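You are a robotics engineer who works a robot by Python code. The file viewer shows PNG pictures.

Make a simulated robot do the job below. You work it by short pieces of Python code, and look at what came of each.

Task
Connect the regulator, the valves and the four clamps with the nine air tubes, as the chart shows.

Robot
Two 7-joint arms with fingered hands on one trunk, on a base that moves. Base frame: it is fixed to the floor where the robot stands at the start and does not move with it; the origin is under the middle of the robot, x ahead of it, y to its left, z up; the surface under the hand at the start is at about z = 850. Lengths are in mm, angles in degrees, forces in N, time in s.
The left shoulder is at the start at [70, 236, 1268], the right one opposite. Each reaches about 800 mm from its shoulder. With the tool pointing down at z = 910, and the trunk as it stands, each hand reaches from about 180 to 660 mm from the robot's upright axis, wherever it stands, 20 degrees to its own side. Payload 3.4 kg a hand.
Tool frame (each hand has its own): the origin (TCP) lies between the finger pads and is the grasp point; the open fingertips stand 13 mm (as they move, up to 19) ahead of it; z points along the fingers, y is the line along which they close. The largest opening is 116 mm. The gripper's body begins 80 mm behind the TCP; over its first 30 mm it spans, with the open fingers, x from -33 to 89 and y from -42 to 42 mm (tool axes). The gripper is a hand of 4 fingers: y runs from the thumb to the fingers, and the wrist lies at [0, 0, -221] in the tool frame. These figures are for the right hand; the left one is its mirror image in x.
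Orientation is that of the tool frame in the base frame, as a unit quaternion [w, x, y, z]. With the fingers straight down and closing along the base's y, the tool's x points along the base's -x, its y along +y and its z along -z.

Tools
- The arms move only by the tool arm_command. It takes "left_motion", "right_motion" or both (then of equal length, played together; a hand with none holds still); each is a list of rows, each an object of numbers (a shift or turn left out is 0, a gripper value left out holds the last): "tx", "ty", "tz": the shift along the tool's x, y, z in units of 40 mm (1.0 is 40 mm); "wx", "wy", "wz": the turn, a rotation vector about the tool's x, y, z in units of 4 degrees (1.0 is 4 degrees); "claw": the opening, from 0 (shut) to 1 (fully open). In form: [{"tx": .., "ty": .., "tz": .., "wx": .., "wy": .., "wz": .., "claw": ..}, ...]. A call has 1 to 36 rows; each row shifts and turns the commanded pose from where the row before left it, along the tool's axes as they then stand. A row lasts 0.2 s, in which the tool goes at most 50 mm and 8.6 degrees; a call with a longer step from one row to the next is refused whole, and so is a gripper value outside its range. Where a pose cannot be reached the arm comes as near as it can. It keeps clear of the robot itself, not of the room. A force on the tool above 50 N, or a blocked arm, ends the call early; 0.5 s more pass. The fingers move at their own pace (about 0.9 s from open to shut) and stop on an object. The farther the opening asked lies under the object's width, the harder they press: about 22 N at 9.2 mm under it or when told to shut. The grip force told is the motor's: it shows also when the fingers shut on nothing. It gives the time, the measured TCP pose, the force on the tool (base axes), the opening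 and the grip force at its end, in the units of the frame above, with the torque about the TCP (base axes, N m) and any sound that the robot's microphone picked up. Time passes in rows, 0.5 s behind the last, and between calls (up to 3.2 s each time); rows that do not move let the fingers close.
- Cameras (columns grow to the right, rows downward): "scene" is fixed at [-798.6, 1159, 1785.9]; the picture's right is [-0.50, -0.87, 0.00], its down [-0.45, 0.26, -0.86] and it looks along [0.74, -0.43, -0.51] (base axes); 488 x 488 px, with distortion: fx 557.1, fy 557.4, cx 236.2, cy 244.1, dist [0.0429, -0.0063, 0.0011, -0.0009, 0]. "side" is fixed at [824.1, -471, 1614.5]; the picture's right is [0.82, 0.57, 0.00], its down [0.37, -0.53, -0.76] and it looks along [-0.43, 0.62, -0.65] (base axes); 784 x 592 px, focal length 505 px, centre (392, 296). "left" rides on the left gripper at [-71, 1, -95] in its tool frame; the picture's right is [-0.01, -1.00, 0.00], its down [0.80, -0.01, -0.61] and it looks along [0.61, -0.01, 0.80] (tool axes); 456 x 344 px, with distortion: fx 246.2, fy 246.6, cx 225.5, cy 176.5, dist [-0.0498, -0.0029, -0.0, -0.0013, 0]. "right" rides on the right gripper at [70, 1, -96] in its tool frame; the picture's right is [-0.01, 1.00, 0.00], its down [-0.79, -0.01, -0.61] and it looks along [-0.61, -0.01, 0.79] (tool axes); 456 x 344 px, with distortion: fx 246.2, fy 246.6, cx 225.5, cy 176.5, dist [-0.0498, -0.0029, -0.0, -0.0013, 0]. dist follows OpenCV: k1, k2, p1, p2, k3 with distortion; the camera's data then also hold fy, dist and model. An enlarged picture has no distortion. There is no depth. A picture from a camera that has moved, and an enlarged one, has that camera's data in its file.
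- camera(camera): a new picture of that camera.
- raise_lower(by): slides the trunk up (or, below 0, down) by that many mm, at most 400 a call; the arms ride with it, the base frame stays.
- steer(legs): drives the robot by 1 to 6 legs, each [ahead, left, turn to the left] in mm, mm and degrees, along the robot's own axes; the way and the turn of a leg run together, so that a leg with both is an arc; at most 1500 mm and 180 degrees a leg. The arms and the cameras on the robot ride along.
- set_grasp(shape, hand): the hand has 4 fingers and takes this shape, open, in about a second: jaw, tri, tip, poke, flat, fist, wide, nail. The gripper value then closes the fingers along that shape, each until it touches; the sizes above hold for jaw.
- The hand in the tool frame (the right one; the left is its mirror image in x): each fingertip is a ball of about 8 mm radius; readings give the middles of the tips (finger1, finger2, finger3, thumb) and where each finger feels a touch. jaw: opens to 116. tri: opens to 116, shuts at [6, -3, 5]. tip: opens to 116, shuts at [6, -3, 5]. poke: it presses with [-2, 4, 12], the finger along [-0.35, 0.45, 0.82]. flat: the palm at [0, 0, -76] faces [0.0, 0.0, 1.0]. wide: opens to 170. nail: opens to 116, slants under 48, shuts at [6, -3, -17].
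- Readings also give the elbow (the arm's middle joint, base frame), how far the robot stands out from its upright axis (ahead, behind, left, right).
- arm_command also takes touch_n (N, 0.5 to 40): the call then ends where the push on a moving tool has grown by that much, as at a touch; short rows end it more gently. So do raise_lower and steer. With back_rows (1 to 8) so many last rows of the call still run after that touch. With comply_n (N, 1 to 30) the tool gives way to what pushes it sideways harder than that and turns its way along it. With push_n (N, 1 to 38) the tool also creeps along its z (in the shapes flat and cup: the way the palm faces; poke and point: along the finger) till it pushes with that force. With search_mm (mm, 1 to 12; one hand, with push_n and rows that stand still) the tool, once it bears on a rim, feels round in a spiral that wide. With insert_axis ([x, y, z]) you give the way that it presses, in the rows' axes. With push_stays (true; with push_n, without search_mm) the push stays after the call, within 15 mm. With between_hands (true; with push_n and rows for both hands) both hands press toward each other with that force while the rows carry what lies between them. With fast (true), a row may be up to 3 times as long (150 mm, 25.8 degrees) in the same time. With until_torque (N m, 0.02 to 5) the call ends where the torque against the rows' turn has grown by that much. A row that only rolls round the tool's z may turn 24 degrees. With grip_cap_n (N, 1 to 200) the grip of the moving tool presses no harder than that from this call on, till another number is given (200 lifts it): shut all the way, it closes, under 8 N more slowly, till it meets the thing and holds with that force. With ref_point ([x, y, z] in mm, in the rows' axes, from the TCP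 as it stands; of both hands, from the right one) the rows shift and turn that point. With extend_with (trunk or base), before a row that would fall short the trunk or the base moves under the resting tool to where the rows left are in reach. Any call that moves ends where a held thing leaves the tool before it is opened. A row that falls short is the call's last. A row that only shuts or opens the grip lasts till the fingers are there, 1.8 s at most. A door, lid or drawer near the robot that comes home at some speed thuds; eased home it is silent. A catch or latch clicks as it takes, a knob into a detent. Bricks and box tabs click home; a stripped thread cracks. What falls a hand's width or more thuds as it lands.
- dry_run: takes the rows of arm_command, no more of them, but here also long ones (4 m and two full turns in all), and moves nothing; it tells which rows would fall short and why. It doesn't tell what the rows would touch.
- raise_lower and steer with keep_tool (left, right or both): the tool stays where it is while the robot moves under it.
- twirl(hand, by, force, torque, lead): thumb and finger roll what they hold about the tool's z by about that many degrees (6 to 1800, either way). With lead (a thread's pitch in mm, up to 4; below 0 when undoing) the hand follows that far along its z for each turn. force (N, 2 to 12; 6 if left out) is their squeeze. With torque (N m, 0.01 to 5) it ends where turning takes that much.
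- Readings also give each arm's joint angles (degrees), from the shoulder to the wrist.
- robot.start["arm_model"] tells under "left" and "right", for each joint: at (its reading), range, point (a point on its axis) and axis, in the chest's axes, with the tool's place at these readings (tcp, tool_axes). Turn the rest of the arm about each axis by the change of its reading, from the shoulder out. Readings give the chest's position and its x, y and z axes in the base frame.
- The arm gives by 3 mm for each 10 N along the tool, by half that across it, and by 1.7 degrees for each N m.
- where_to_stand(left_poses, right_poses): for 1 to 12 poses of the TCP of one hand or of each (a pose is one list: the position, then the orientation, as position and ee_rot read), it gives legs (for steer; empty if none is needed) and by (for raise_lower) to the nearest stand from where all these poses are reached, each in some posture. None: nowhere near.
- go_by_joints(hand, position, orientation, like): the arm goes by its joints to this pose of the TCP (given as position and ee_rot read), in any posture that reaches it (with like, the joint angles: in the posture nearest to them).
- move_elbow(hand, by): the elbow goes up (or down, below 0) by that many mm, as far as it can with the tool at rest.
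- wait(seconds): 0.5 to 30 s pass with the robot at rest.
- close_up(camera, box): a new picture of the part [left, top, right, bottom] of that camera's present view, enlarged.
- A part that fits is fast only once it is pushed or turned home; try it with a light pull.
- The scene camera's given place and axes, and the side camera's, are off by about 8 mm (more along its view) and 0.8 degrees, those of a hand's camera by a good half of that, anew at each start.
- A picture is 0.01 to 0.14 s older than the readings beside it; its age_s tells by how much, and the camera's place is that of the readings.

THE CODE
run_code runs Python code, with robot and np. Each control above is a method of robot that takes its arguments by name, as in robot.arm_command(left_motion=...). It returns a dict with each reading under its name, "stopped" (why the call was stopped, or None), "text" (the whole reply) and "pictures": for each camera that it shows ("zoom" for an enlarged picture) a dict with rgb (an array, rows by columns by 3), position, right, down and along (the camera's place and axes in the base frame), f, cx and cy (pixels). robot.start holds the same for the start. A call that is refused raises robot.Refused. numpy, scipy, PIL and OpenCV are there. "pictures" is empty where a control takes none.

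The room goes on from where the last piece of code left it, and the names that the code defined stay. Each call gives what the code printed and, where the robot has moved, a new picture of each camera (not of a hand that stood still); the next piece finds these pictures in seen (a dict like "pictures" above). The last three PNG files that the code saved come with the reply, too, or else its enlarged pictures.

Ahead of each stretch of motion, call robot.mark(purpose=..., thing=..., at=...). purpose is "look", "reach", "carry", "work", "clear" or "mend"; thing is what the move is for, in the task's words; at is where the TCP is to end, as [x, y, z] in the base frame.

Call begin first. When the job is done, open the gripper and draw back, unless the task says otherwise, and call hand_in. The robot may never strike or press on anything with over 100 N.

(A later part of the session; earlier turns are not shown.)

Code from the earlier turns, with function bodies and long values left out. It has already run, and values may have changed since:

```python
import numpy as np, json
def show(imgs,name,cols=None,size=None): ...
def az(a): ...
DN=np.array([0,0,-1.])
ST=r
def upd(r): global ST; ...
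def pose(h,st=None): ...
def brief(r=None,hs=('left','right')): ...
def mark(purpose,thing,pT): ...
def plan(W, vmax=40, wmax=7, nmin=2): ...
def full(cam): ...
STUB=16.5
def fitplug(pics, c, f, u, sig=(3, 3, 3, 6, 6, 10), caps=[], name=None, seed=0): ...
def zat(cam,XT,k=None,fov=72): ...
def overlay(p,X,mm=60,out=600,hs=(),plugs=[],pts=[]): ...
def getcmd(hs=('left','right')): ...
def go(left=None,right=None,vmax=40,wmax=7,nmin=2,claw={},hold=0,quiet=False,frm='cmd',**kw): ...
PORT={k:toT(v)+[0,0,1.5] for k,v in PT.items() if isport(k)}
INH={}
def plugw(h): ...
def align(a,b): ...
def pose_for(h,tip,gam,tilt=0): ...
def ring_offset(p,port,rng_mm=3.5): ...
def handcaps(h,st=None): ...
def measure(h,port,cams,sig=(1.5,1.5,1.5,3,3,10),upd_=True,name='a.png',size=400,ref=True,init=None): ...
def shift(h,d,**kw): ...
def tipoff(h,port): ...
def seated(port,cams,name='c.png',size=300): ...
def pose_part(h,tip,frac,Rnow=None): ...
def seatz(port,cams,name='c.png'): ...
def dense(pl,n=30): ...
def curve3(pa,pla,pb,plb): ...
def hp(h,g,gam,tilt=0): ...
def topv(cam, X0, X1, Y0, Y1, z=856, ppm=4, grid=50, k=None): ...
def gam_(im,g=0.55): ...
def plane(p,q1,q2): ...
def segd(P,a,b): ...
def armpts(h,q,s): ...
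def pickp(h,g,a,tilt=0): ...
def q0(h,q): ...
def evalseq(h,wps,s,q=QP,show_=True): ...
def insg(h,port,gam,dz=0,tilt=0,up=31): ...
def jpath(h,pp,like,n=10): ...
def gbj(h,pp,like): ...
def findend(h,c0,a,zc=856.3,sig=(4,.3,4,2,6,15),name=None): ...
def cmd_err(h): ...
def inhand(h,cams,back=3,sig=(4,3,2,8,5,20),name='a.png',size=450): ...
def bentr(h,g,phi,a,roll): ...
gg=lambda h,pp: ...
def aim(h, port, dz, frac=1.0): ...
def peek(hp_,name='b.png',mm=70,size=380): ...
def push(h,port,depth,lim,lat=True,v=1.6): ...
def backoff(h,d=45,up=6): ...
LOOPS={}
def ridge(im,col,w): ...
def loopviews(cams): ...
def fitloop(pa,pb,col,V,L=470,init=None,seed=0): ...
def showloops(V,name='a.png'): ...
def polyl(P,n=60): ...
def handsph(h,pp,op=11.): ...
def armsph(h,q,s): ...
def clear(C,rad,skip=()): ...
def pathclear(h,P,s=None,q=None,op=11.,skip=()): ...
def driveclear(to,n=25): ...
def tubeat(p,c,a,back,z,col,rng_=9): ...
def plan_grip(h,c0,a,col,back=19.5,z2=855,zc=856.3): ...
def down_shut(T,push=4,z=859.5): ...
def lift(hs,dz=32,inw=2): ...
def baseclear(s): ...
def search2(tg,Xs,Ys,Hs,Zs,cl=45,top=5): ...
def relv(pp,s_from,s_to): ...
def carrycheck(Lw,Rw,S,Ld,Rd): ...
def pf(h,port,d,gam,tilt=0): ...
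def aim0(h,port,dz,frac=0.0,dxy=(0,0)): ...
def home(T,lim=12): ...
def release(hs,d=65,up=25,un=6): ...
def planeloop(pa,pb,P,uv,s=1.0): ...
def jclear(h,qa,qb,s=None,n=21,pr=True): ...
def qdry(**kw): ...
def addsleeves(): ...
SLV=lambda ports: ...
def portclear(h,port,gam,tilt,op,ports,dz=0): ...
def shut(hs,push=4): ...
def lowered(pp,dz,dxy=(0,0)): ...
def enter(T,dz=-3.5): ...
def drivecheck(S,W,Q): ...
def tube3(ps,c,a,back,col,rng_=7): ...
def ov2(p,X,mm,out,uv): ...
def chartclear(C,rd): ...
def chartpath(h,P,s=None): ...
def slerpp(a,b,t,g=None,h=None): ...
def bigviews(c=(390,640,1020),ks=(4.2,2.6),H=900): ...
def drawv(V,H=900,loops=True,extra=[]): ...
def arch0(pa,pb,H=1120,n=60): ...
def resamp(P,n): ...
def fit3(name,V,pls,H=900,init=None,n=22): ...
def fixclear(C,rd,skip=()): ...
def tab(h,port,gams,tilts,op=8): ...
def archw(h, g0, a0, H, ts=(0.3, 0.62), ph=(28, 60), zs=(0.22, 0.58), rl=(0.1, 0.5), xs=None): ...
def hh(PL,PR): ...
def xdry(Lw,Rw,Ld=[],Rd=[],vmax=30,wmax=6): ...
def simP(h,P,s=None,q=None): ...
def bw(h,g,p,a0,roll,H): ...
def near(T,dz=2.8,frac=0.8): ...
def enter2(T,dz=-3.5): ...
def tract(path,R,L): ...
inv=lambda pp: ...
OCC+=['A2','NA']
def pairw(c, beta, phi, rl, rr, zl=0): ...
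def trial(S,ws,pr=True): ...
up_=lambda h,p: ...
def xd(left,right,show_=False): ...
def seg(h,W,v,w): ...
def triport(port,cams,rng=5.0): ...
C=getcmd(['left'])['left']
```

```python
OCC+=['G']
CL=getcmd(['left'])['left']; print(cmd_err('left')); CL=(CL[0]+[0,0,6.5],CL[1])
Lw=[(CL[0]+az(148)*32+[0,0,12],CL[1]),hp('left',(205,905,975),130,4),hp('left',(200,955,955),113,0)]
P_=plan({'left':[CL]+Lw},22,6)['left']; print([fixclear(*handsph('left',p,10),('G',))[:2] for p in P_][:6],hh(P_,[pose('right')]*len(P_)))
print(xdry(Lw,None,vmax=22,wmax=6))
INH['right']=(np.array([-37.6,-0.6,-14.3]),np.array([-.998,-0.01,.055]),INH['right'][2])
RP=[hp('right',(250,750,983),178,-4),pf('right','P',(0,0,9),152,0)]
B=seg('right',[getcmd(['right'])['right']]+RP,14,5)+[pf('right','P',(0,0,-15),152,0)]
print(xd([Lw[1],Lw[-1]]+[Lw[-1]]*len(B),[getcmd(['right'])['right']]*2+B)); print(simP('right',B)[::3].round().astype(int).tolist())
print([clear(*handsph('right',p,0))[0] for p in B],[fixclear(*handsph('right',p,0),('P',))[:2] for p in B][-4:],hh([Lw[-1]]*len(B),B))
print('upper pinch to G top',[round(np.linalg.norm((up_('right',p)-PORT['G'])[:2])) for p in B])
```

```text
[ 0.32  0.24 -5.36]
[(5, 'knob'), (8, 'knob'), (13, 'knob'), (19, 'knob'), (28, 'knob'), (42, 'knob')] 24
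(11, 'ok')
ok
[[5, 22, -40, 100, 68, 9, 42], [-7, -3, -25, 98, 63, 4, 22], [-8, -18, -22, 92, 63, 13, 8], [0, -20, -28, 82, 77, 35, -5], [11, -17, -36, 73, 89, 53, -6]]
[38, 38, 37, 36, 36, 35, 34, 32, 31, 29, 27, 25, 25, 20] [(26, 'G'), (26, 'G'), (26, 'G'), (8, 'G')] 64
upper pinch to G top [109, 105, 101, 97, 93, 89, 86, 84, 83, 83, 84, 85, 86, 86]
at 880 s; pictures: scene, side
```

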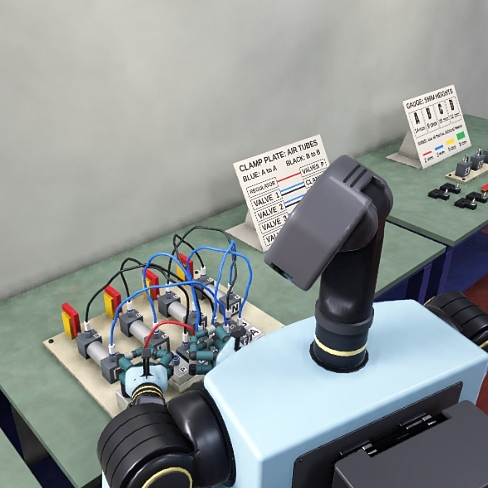

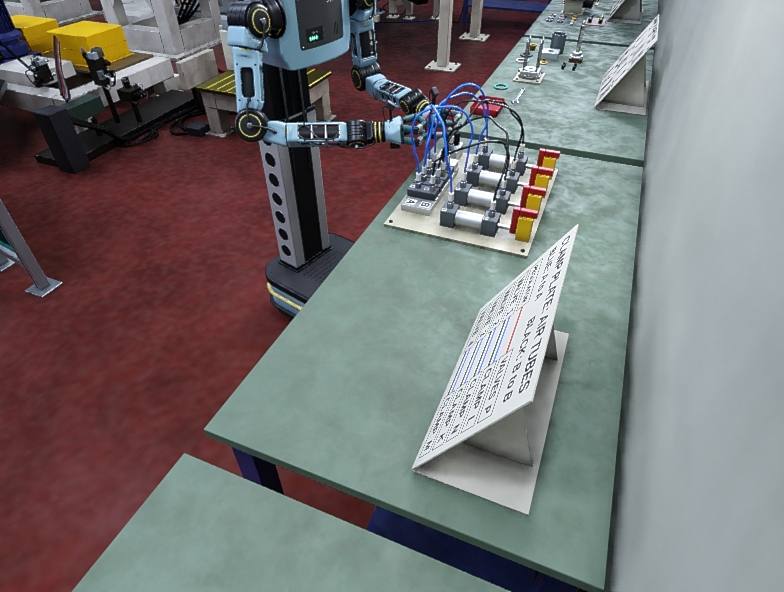

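```python
mark('clear','red tube in the regulator',Lw[-1][0])
go(left=[CL],vmax=4,quiet=True)
upd(robot.arm_command(left_motion=[{'tx':0.0,'claw':0.18}]))
r=go(left=Lw,vmax=22,wmax=6)
full('side');full('scene');full('right')
t=inhand('right',('right','left','side'),back=19,name=None,size=400,sig=(1.5,2,2,4,4,25))
for cam in ('left','side','right'):
    p=zat(cam,PORT['G']+[0,0,8],fov=60); t.append(overlay(p,PORT['G']+[0,0,10],55,400))
show(t,'a.png',cols=3); seatz('G',('side','left'))
```

```text
t 885.8 stand [-273.2  883.3  -14.  1271. ] stopped: None ['right_touch: [-, [-23.5, 1.3, -14.8], [-23.2, -2.9, -14.1], -]']
  left g [200.7 954.4 954.6] f [0.001, 0.001, -1.0] u [ 0.39 -0.92 -0.  ] F [ 0.4 -0.3 -1.3] T [ 0.02 -0.03 -0.01] w 21.5 0.0 q [ -6.  62. -34. 104.   7.  34. 126.]
right in hand [array([-37.08,   0.13, -13.36]), array([-1.  , -0.04,  0.07])]
G seated centre [ 0.6 -1.1 13. ] [-0.02  0.12 -0.99]
at 886 s; pictures: scene, left, side, a.png
```

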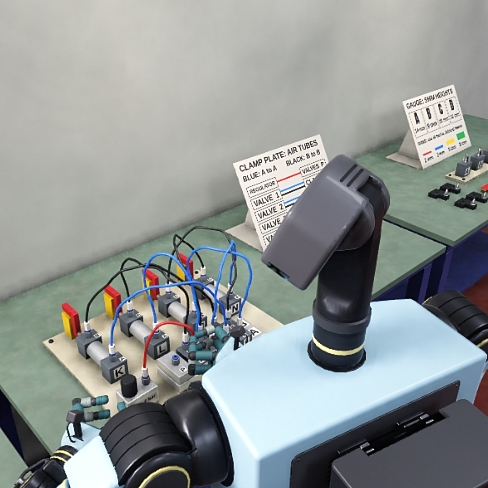

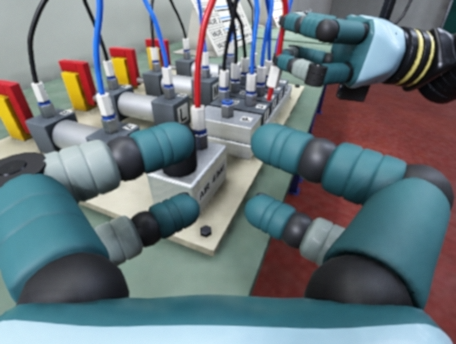

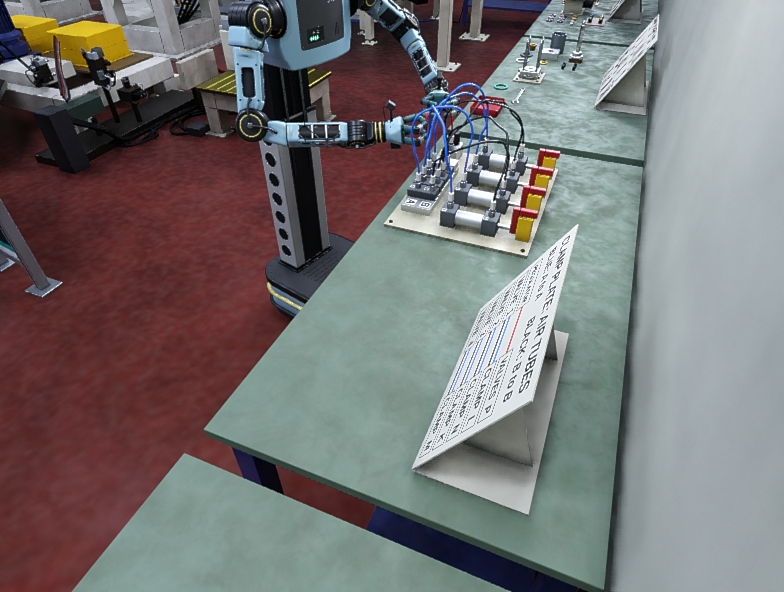

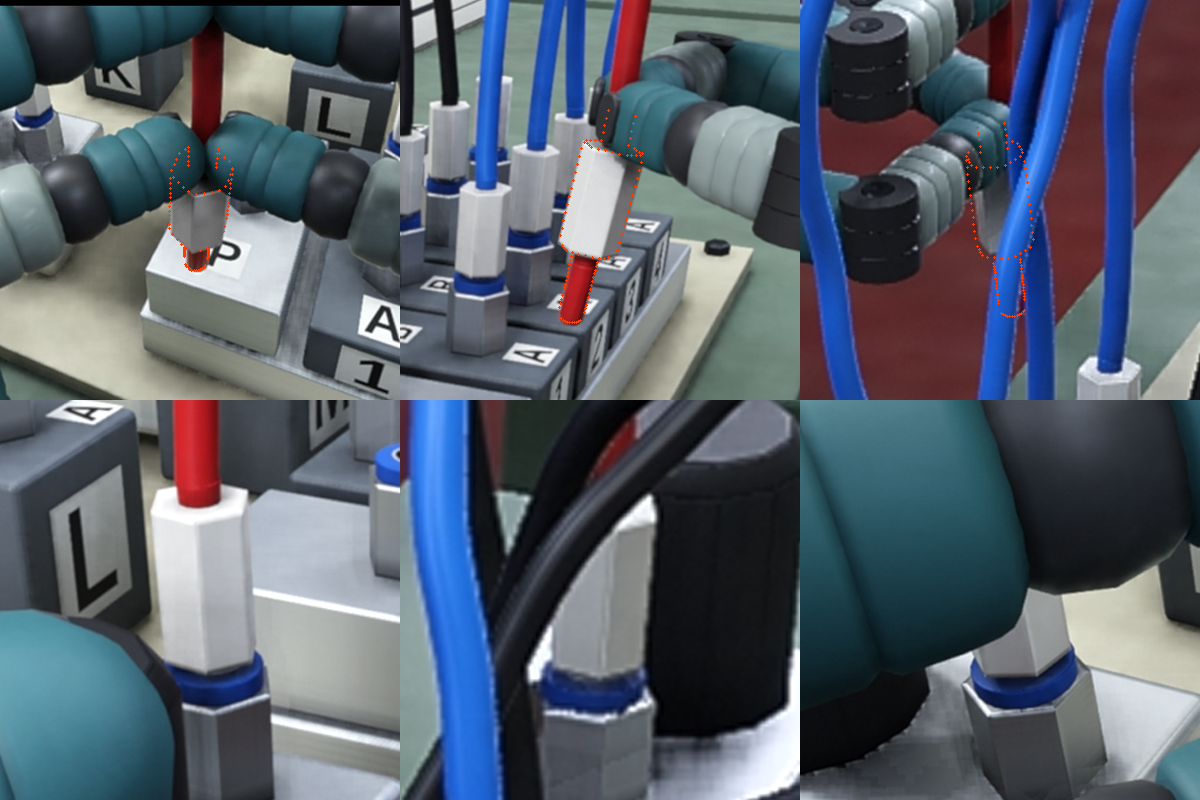

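```python
RP=[hp('right',(252,750,984),178,-4),pf('right','P',(0,0,9),155,0)]
x=xdry(None,RP,[],[pf('right','P',(0,0,-20),155,0)],vmax=14,wmax=5); print(x)
print(fixclear(*handsph('right',pf('right','P',(0,0,-15),155,0),8),('P',)))
if x[1]=='ok':
    mark('carry','red tube to valves P',RP[-1][0])
    r=go(right=RP,vmax=14,wmax=5)
    full('left');full('side')
    measure('right','P',('right','left'),name='a.png')
    print(cmd_err('right'))
```

```text
(12, 'ok')
(2, 'G', 5)
t 890.0 stand [-273.2  883.3  -14.  1269.6] stopped: None ['right_touch: [-, [-23.1, 2.6, -15.4], [-23.4, -4.3, -14.9], -]']
  right g [284.  748.6 979.6] f [-0.082, -0.009, -0.997] u [ 0.9  -0.42 -0.07] F [0.7 0.4 0.5] T [0.   0.   0.01] w 0.0 10.0 q [ 19.  -6. -51.  77. 108.  63.  -9.]
  right port offset [ 1.47 -1.1 ] 0.86
  left port offset [ 0.68 -0.7 ] 1.1
 tip-port [-0.6  4.   8.3] f [-0.009, 0.102, -0.995] in hand [array([-37.78,  -1.39, -13.15]), array([-0.99, -0.13,  0.02])]
[ 1.01  0.12 -0.37]
at 890 s; pictures: scene, right, left, side, a.png
```

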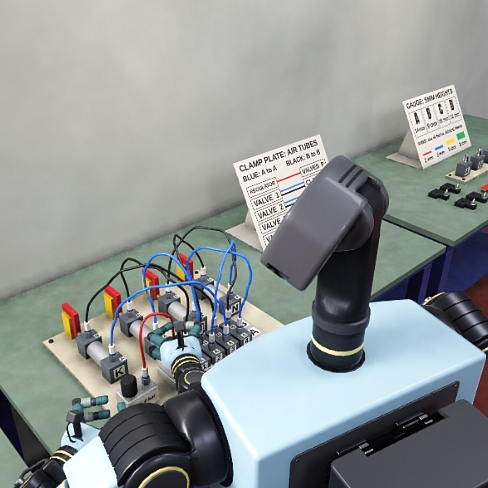

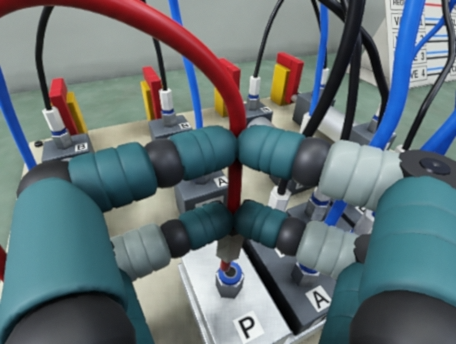

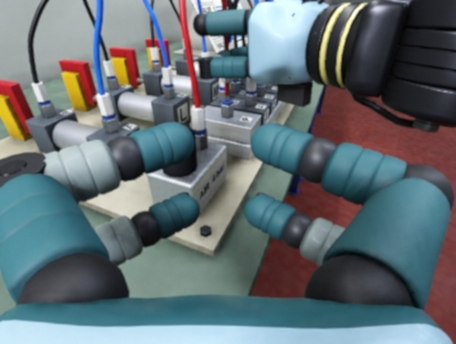

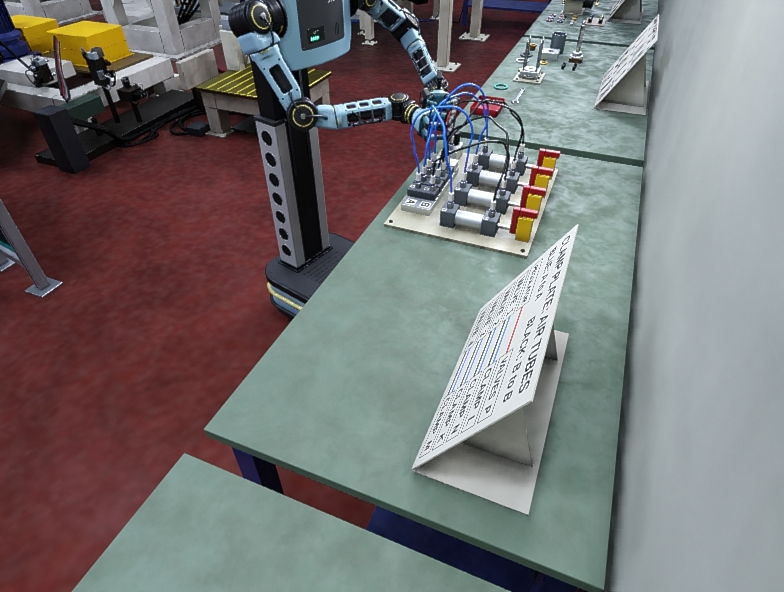

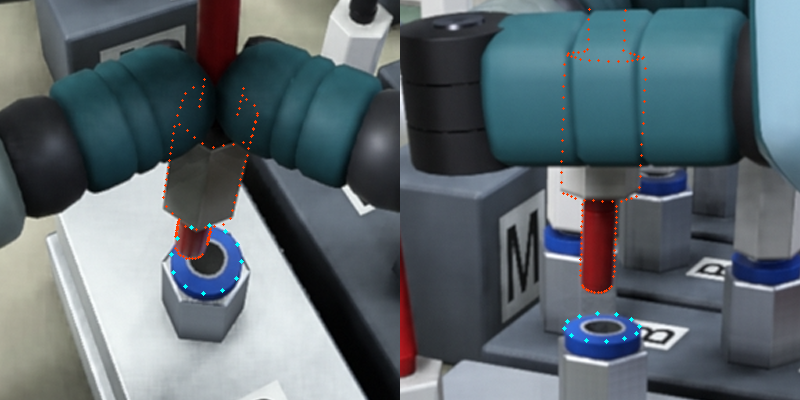

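```python
mark('work','push the red tube into valves P',pose('right')[0]+[0,-2,-25])
near({'right':'P'},dz=3.2,frac=0.55)
full('left')
measure('right','P',('right','left'),name='a.png',sig=(1,1,1,1.5,1.5,10),size=500); print(cmd_err('right'))
C,R_=pose('right'); print([fixclear(*handsph('right',(C+[0,0,-19],R_),op),('P',)) for op in (0,6)])
```

```text
t 891.3 stand [-273.2  883.3  -14.  1269.6] stopped: None ['right_touch: [-, [-23.0, 1.9, -14.7], [-23.9, -3.7, -15.3], -]']
  right g [283.7 747.2 974.7] f [-0.077, -0.064, -0.995] u [ 0.9  -0.42 -0.04] F [-0.7 -0.3 -0.6] T [ 0.02 -0.02 -0.01] w 0.0 9.7 q [ 20.  -6. -52.  75. 106.  63.  -8.]
  right port offset [ 0.96 -1.43] 0.88
  left port offset [ 0.68 -0.76] 1.08
 tip-port [ 0.8 -0.1  4.6] f [0.007, 0.012, -1.0] in hand [array([-36.36,  -2.42, -12.54]), array([-0.99, -0.1 ,  0.04])]
[ 1.49  0.1  -0.4 ]
[(6, 'G', 5), (3, 'G', 5)]
at 891 s; pictures: scene, right, left, side, a.png
```

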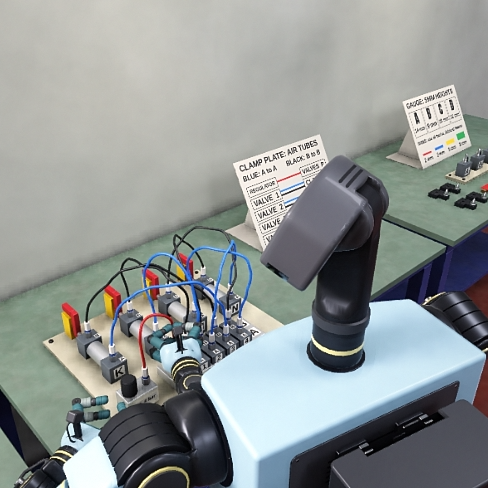

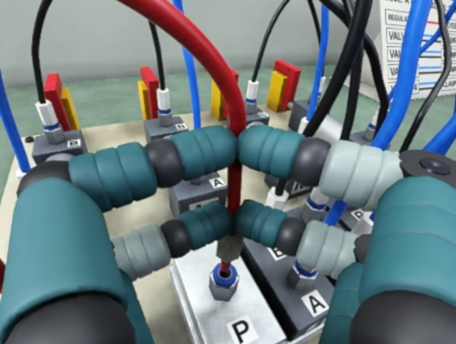

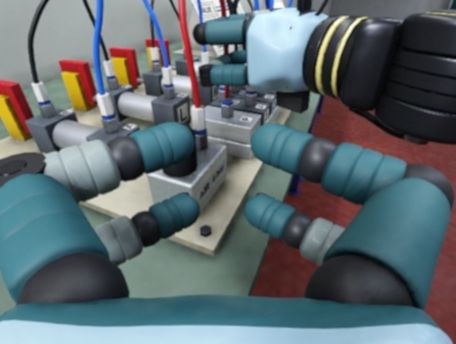

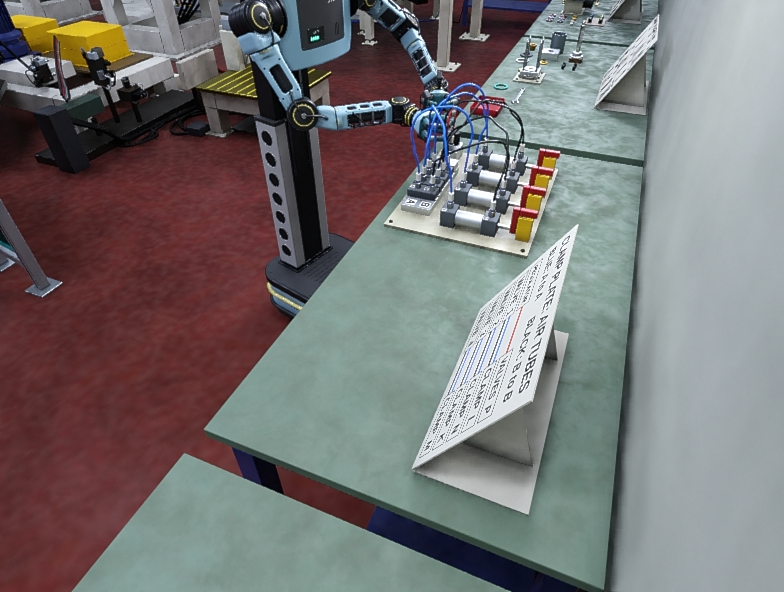

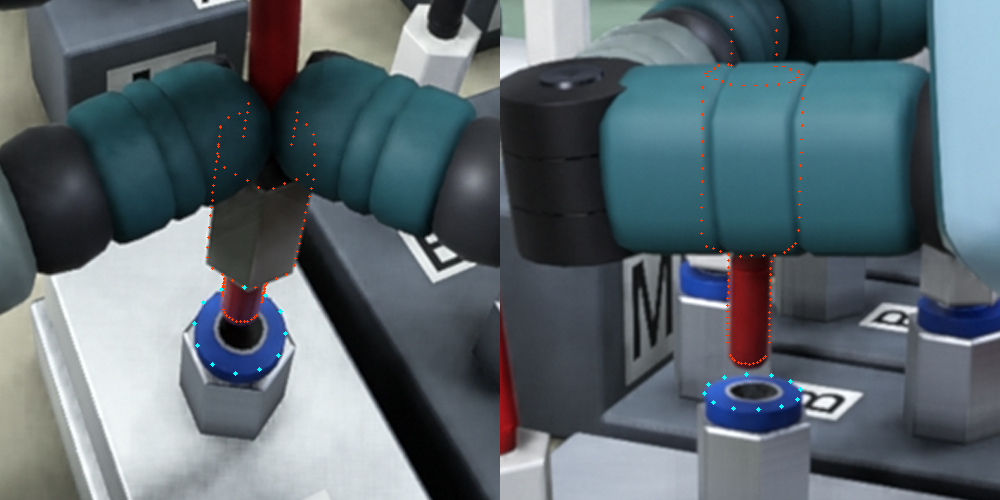

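```python
enter2({'right':'P'},dz=-3.0)
full('left')
peek([('right','P',('right','left'))],size=450)
```

```text
t 893.4 stand [-273.2  883.3  -14.  1269.6] stopped: None ['right_touch: [-, [-21.7, 2.8, -15.4], [-23.7, -3.3, -15.3], -]']
  right g [285.6 748.  968.2] f [-0.077, -0.064, -0.995] u [ 0.9  -0.42 -0.04] F [ 0.2 -0.2  0.9] T [ 0.    0.05 -0.01] w 0.0 9.8 q [ 20.  -6. -52.  74. 105.  63.  -7.]
{'right': array([ 2.6,  0.6, -1.9])}
at 893 s; pictures: scene, right, left, side, b.png
```

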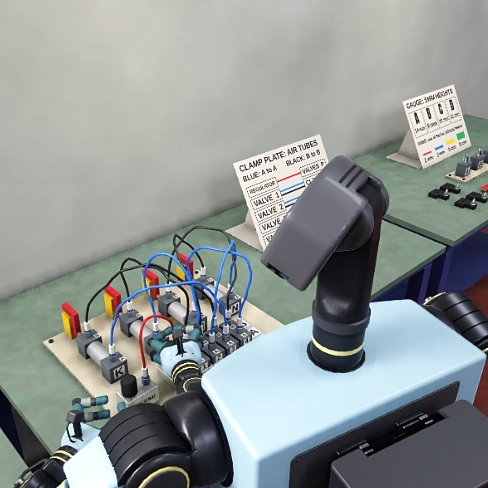

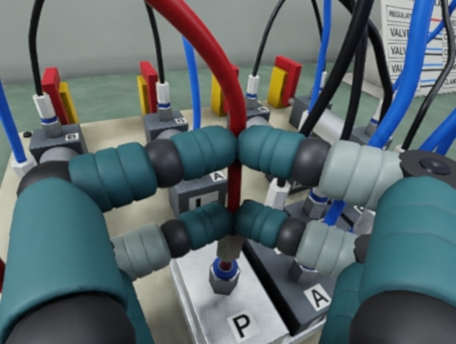

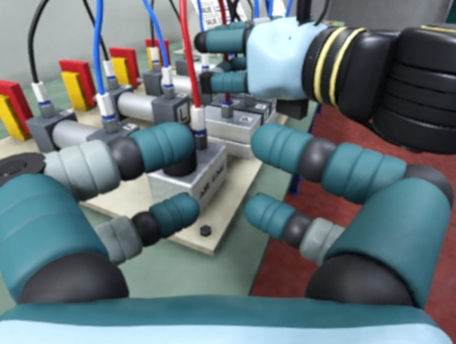

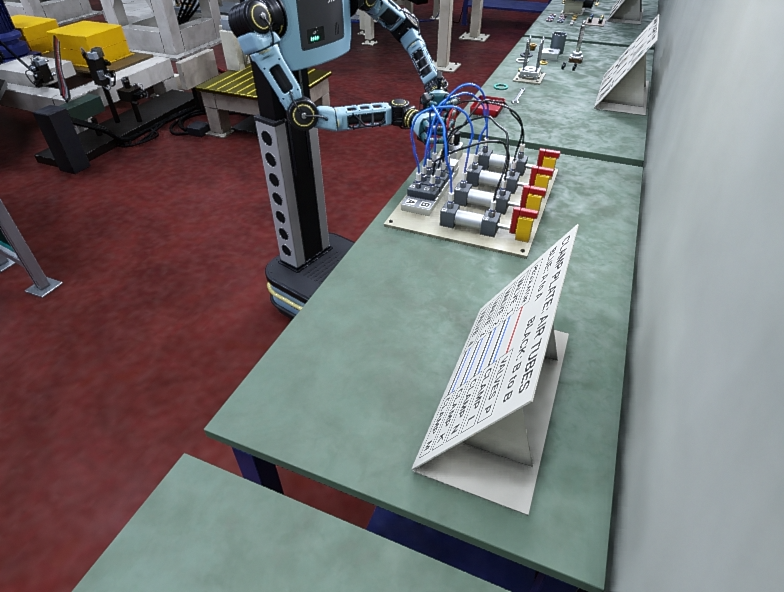

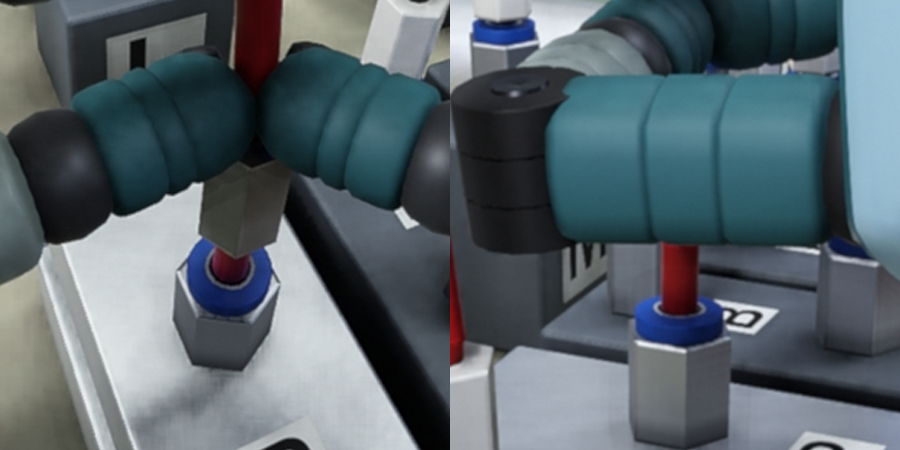

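```python
C=getcmd(['right'])['right']
r=go(right=[(C[0]+[-0.6,-0.5,-3],C[1]),(C[0]+[-0.6,-0.5,-20],C[1])],vmax=1.5,touch_n=14.5)
full('left')
peek([('right','P',('right','left'))],size=450)
```

```text
t 897.4 stand [-273.2  883.3  -14.  1268.8] stopped: stopped in row 16 (right hand): the force on the tool changed by as much as was asked; the commanded pose now lies on the row's line, as far along as the tool got ['right_touch: [-, [-22.1, 2.9, -14.7], [-23.8, -4.0, -16.6], -]', 'heard: snap', "stopped in row 16 (right hand): the force on the tool changed by as much as was asked; the commanded pose now lies on the row's line, as far along as the tool got"]
  right g [284.3 746.9 955.4] f [-0.08, -0.064, -0.995] u [ 0.9  -0.42 -0.05] F [0.4 0.2 4. ] T [ 0.06  0.07 -0.03] w 0.0 19.7 q [ 20.  -6. -52.  71. 104.  62.  -4.]
at 897 s; pictures: scene, right, side, b.png
```

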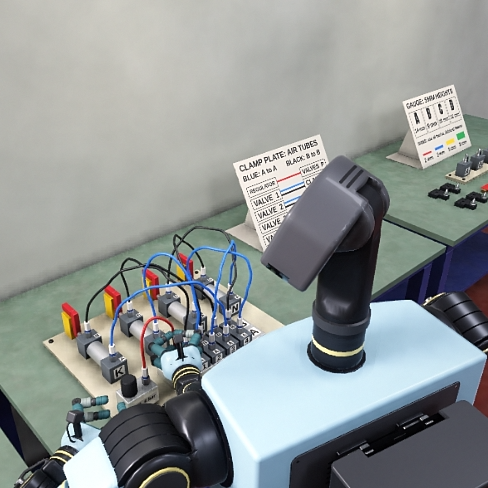

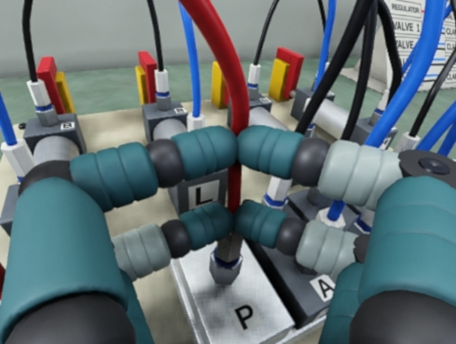

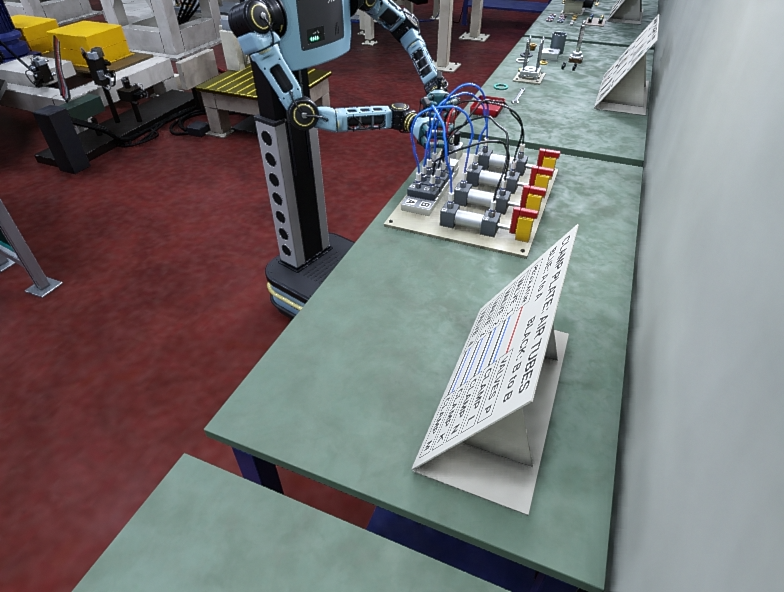

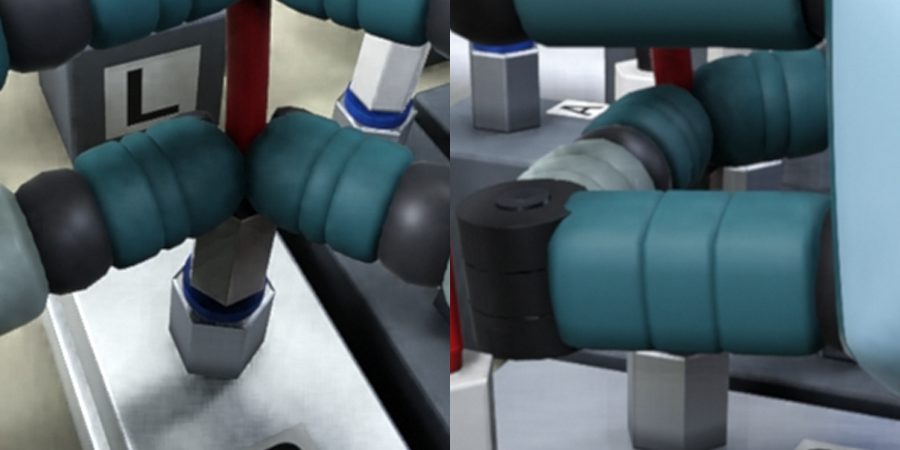

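```python
print(STUB,tipoff('right','P'),cmd_err('right'))
p=zat('right',PORT['P']+[0,0,12],fov=70); d,dm,q=ring_offset(p,'P',3.0); print(dm,q)
c_,f_,u_=plugw('right'); cc,ff,uu,ti=fitplug([p],PORT['P']+[1.2,-0.3,13],DN,u_,sig=(2,.5,.7,2,2,20),caps=handcaps('right')); print(cc-PORT['P'],ff)
show([overlay(p,PORT['P']+[0,0,10],50,600,plugs=[(cc,ff,uu)])],'a.png')
OCC+=['P']
CR=getcmd(['right'])['right']; CR=(CR[0]+[0,0,2.5],CR[1])
Rw=[(CR[0]+az(160)*32+[0,0,6],CR[1]),hp('right',(195,760,975),168,0),hp('right',(110,720,1000),185,0)]
P_=plan({'right':[CR]+Rw},22,6)['right']; print([fixclear(*handsph('right',p,7),('P',))[:2] for p in P_][:6],[clear(*handsph('right',p,7))[0] for p in P_][:6],hh([pose('left')]*len(P_),P_))
Lf=[hp('left',(110,985,1000),125,0)]
print(xdry(Lf,Rw,vmax=22,wmax=6))
```

```text
16.5 [  1.3  -0.4 -14.7] [-0.42 -0.03 -2.64]
[0.61 0.25] 0.16970059275627136
[ 0.5  -0.97 10.81] [ 0.07  0.03 -1.  ]
[(3, 'G'), (0, 'G'), (5, 'G'), (27, 'G'), (53, 'G'), (77, 'A1')] [17, 24, 38, 52, 66, 81] 72
(11, 'ok')
at 897 s; pictures: scene, side, a.png
```

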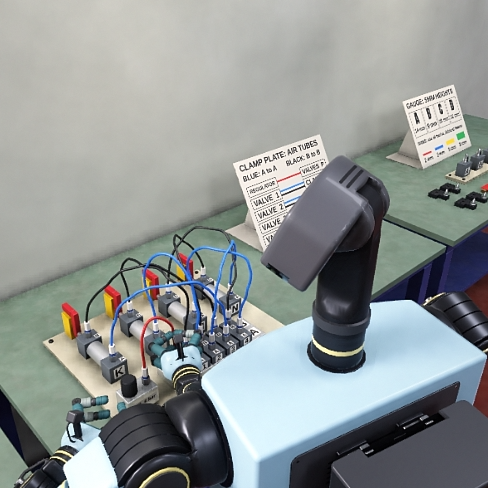

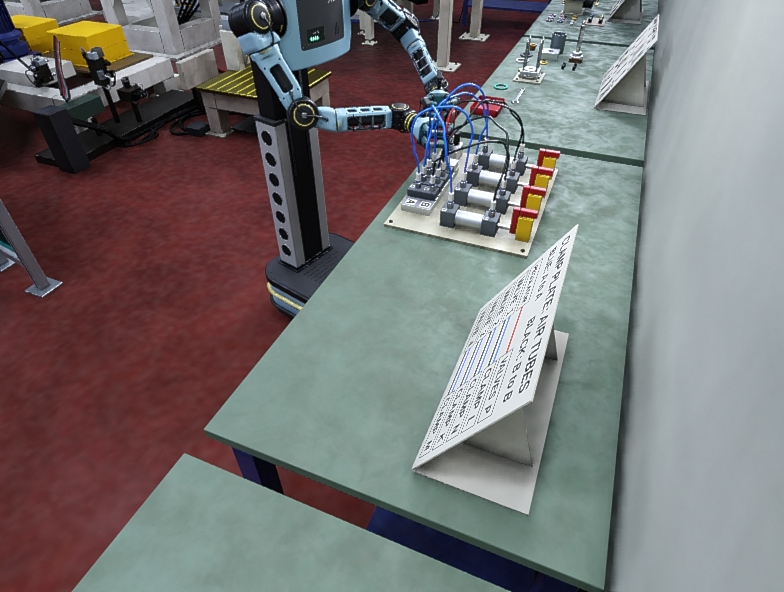

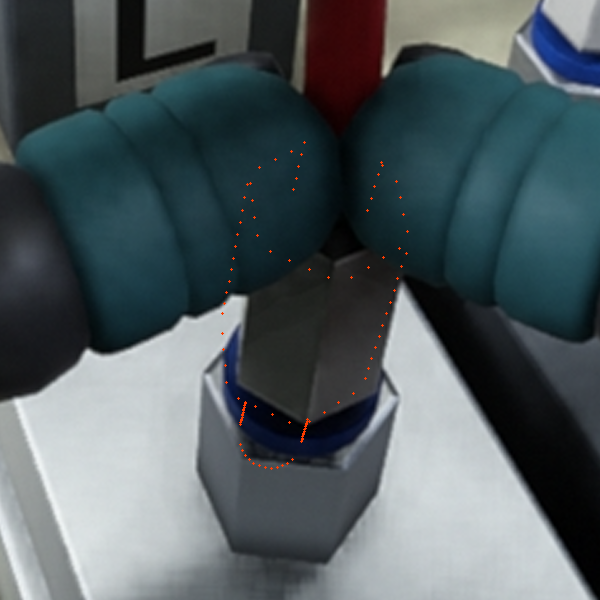

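```python
import inspect
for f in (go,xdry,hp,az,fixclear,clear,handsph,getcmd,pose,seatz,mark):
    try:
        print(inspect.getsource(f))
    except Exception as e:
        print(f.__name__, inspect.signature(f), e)
print(CR)
print(Rw)
print(getcmd('right'))
```

```text
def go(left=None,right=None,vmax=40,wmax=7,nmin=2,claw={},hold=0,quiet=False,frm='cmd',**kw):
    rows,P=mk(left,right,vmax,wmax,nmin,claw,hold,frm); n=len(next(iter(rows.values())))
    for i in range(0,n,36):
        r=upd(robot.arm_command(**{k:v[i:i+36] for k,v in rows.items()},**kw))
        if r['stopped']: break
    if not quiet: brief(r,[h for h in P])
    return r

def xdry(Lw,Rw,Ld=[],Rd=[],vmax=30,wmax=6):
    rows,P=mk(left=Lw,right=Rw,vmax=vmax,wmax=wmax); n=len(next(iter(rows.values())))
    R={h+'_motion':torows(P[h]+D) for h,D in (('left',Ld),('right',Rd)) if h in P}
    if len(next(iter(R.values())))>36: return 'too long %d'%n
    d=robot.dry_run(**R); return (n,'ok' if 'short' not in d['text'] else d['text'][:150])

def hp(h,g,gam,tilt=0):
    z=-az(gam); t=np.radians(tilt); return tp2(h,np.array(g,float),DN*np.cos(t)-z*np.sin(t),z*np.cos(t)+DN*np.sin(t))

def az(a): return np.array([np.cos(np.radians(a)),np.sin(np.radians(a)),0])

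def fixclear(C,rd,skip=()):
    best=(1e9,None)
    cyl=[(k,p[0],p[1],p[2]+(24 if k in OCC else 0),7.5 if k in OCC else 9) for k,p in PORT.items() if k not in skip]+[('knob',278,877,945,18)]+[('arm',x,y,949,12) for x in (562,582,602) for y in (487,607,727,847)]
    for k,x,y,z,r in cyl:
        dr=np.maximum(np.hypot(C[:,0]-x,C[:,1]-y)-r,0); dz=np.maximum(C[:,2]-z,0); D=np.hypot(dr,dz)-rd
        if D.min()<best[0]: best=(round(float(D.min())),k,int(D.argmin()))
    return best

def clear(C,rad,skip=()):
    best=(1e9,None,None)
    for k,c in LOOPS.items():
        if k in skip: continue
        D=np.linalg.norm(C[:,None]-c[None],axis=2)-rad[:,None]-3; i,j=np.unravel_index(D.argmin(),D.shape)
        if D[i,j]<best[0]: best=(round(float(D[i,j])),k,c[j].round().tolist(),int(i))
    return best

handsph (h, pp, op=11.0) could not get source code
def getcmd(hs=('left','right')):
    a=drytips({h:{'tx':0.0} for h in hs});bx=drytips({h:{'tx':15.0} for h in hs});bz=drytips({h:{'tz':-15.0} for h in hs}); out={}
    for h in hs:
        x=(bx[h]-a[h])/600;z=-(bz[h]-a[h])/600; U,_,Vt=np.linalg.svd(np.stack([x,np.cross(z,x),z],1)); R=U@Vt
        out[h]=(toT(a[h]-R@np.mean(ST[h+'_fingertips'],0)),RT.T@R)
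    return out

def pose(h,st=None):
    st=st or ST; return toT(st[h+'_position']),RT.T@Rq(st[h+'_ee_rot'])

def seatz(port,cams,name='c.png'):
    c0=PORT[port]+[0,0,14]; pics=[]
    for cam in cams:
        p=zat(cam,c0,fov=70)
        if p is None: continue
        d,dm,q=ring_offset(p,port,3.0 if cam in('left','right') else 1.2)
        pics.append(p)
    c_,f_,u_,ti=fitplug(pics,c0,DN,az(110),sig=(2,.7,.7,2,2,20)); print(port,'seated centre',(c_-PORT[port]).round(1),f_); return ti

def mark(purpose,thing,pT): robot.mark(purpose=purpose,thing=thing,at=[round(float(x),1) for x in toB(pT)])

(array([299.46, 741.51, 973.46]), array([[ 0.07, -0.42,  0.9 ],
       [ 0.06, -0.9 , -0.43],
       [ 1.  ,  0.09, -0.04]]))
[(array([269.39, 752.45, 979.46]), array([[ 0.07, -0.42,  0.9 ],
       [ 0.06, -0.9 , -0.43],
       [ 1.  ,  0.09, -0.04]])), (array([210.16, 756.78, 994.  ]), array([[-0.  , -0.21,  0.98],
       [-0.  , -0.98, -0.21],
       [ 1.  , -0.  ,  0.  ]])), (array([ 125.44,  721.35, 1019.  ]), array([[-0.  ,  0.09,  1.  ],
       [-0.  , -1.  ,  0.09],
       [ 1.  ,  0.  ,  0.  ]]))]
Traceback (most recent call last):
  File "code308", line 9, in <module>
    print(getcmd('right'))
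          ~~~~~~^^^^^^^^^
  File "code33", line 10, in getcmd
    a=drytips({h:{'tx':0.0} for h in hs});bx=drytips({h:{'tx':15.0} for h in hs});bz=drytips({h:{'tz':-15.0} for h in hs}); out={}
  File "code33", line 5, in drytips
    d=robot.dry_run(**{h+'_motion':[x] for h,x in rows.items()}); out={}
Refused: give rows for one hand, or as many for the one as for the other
at 897 s; pictures: none, as the robot has not moved
```

```python
cm=getcmd(('right',))['right']; print(cm[0], pose('right')[0], ST['right_opening'] if 'right_opening' in ST else [k for k in ST])
print(np.array(ST['right_fingertips']).round(1))
def pathclear(W,op,n=8):
    out=[]
    for a,b in zip(W[:-1],W[1:]):
        from scipy.spatial.transform import Rotation as Ro, Slerp
        sl=Slerp([0,1],Ro.from_matrix([a[1],b[1]]))
        for t in np.linspace(0,1,n+1)[1:]:
            p=(a[0]*(1-t)+b[0]*t,sl(t).as_matrix())
            C,rd=handsph('right',p,op)
            out.append((fixclear(C,rd,('P',)),clear(C,rd,('R','GP','red'))))
    return out
print(list(LOOPS.keys()))
for a in (160,170,180,190):
    W1=(CR[0]+az(a)*32+[0,0,8],CR[1])
    W=[CR,W1,hp('right',(195,755,978),168),hp('right',(110,720,1000),185)]
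    o=pathclear(W,7)
    print(a,[x[0][:2] for x in o[:16:2]],min(x[0] for x in o),min((x[1][0],x[1][1]) for x in o))
```

```text
[299.46 741.51 970.96] [299.88 741.54 973.6 ] ['stopped', 'text', 'time', 'left_position', 'left_ee_rot', 'left_ft_force', 'left_torque', 'left_grip_width', 'left_grip_force', 'left_shape', 'left_fingertips', 'left_joint angles', 'left_elbow', 'right_position', 'right_ee_rot', 'right_ft_force', 'right_torque', 'right_grip_width', 'right_grip_force', 'right_shape', 'right_fingertips', 'right_touch', 'right_joint angles', 'right_elbow', "right joints allow a turn about the tool's z of", 'trunk travel left (down, up)', 'robot x, y, heading', 'stands out', 'chest position', 'chest axes', 'heard', 'stopped in row 16 (right hand)', 'pictures']
[[ 18.9   8.  -16.6]
 [-19.    7.9 -17.3]
 [-18.5  -8.  -18.5]
 [ 19.9  -6.3 -16.8]]
['A4MA', 'B4MB', 'B1LB', 'B3KB', 'B2NB', 'A1LA', 'A3KA', 'A2NA']
160 [(2, 'G'), (1, 'G'), (5, 'G'), (10, 'G'), (22, 'G'), (41, 'G'), (60, 'G'), (75, 'A1')] (1, 'G', 5) (20, 'A1LA')
170 [(2, 'G'), (3, 'G'), (7, 'G'), (13, 'G'), (24, 'G'), (42, 'G'), (60, 'G'), (74, 'A1')] (2, 'G', 5) (20, 'A1LA')
180 [(3, 'G'), (5, 'G'), (10, 'G'), (16, 'G'), (27, 'G'), (43, 'G'), (61, 'G'), (74, 'A1')] (3, 'G', 5) (19, 'A1LA')
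190 [(4, 'G'), (7, 'G'), (12, 'G'), (19, 'G'), (29, 'G'), (44, 'G'), (60, 'A1'), (74, 'A1')] (4, 'G', 5) (19, 'A1LA')
at 897 s; pictures: scene, side
```

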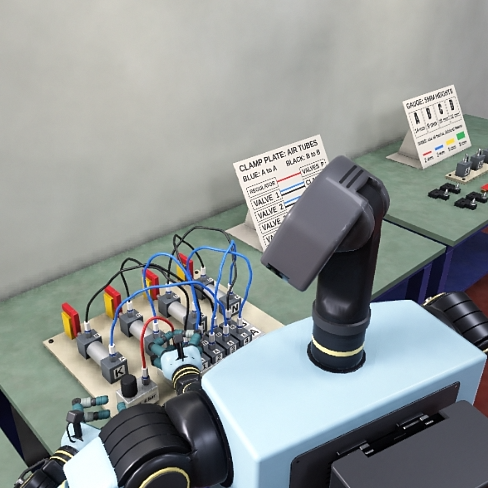

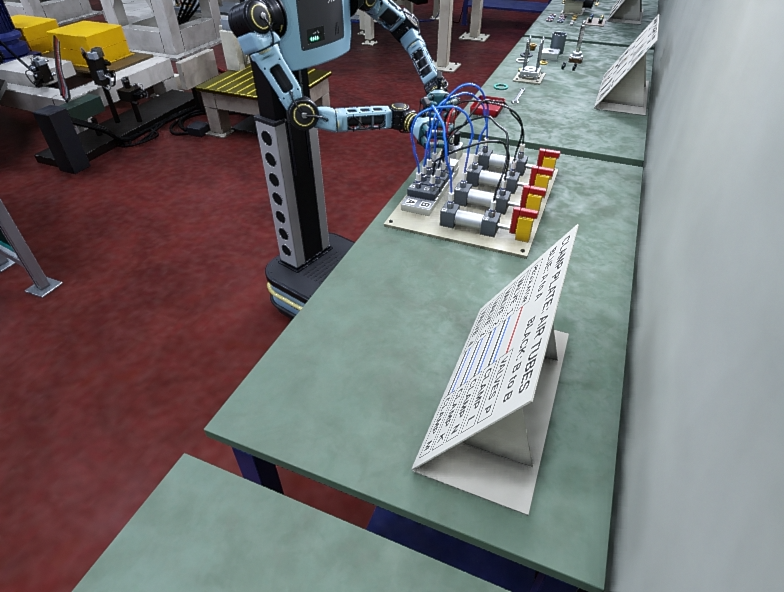

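```python
print(ST['right_grip_width'],ST['right_ft_force'])
mark('clear','red tube at the valves P',hp('right',(110,720,1000),185)[0])
r=go(right=[CR],vmax=4,quiet=True); print(r['right_ft_force'])
r=upd(robot.arm_command(right_motion=[{'tx':0.0,'claw':0.13}])); brief(r,['right'])
print(np.array(ST['right_fingertips']).round(1), ST.get('right_touch'))
t=[]
for cam in ('left','right','scene'):
    p=zat(cam,PORT['P']+[0,0,20],fov=110)
    if p is not None: t.append(p['rgb'])
from PIL import Image
show([np.array(Image.fromarray(x).resize((600,600))) for x in t],'c.png',3)
```

```text
0.0 [0.3, 0.3, 4.0]
[-1.5, 0.4, 1.9]
t 899.2 stand [-273.2  883.3  -14.  1269.3] stopped: None []
  right g [284.  747.5 955.8] f [-0.08, -0.067, -0.995] u [ 0.9  -0.42 -0.04] F [-0.   0.1  0.4] T [-0.01 -0.01  0.02] w 15.5 0.0 q [ 20.  -6. -53.  71. 104.  62.  -4.]
[[ 18.9  16.2 -17.6]
 [-19.7  15.9 -17.7]
 [-19.1 -16.3 -16.8]
 [ 19.9 -16.1 -17.2]] None
at 899 s; pictures: scene, right, left, side, c.png
```

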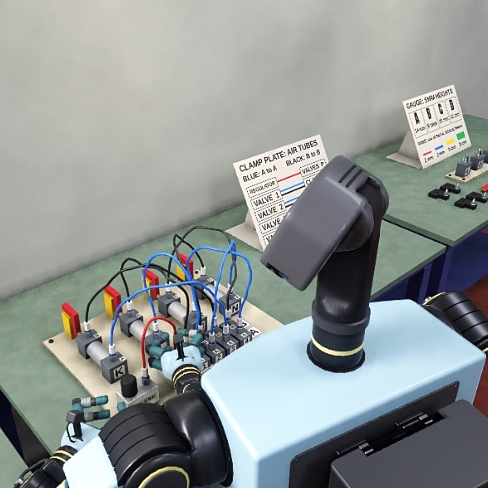

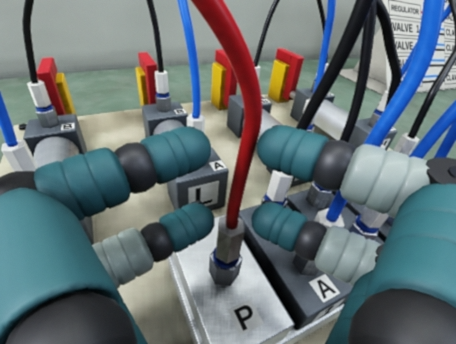

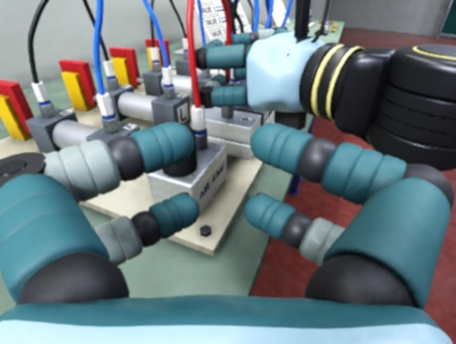

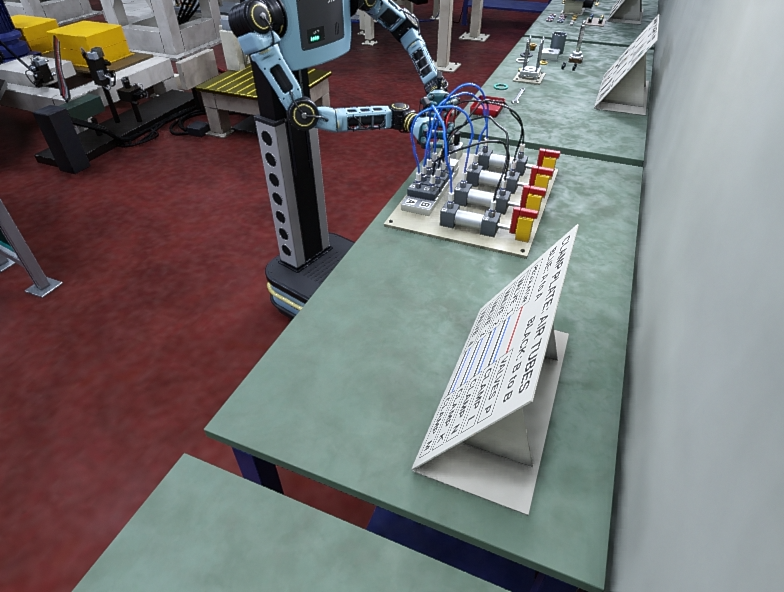

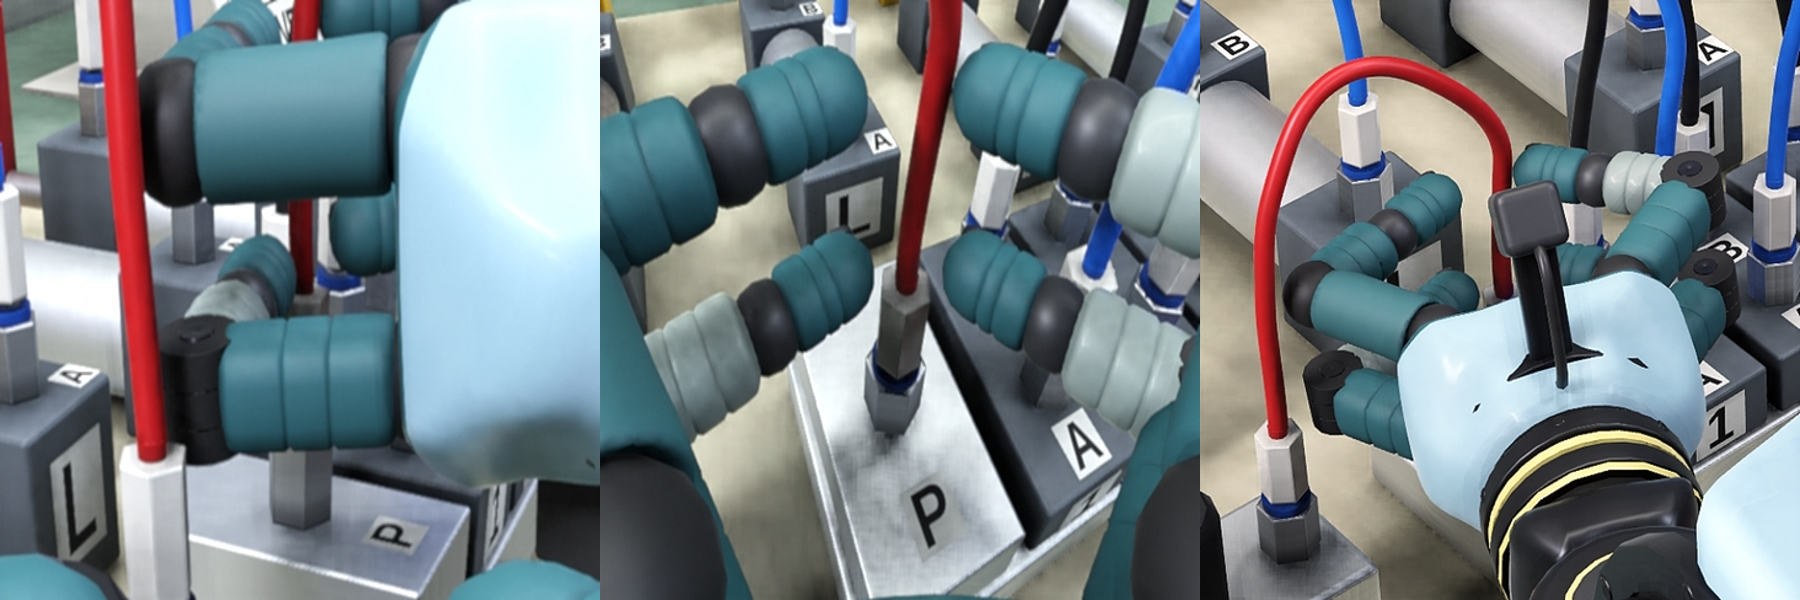

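```python
W1=(CR[0]+az(180)*32+[0,0,6],CR[1])
Rw=[W1,hp('right',(195,752,975),168),hp('right',(110,720,1000),185)]
o=pathclear([CR]+Rw,8)
print([x[0][:2] for x in o[:16:2]],min(x[0] for x in o),min((x[1][0],x[1][1]) for x in o))
print(xdry(None,Rw,vmax=22,wmax=6))
try:
    ti=seatz('P',('right',))
except Exception as e: print('seatz',e)
```

```text
[(2, 'G'), (4, 'G'), (9, 'G'), (15, 'G'), (26, 'G'), (43, 'G'), (59, 'A1'), (72, 'A1')] (2, 'G', 5) (19, 'A1LA')
(11, 'ok')
P seated centre [-0.2 -0.9 11.9] [ 0.07 -0.02 -1.  ]
at 899 s; pictures: scene, side, 3817_zoom.png
```

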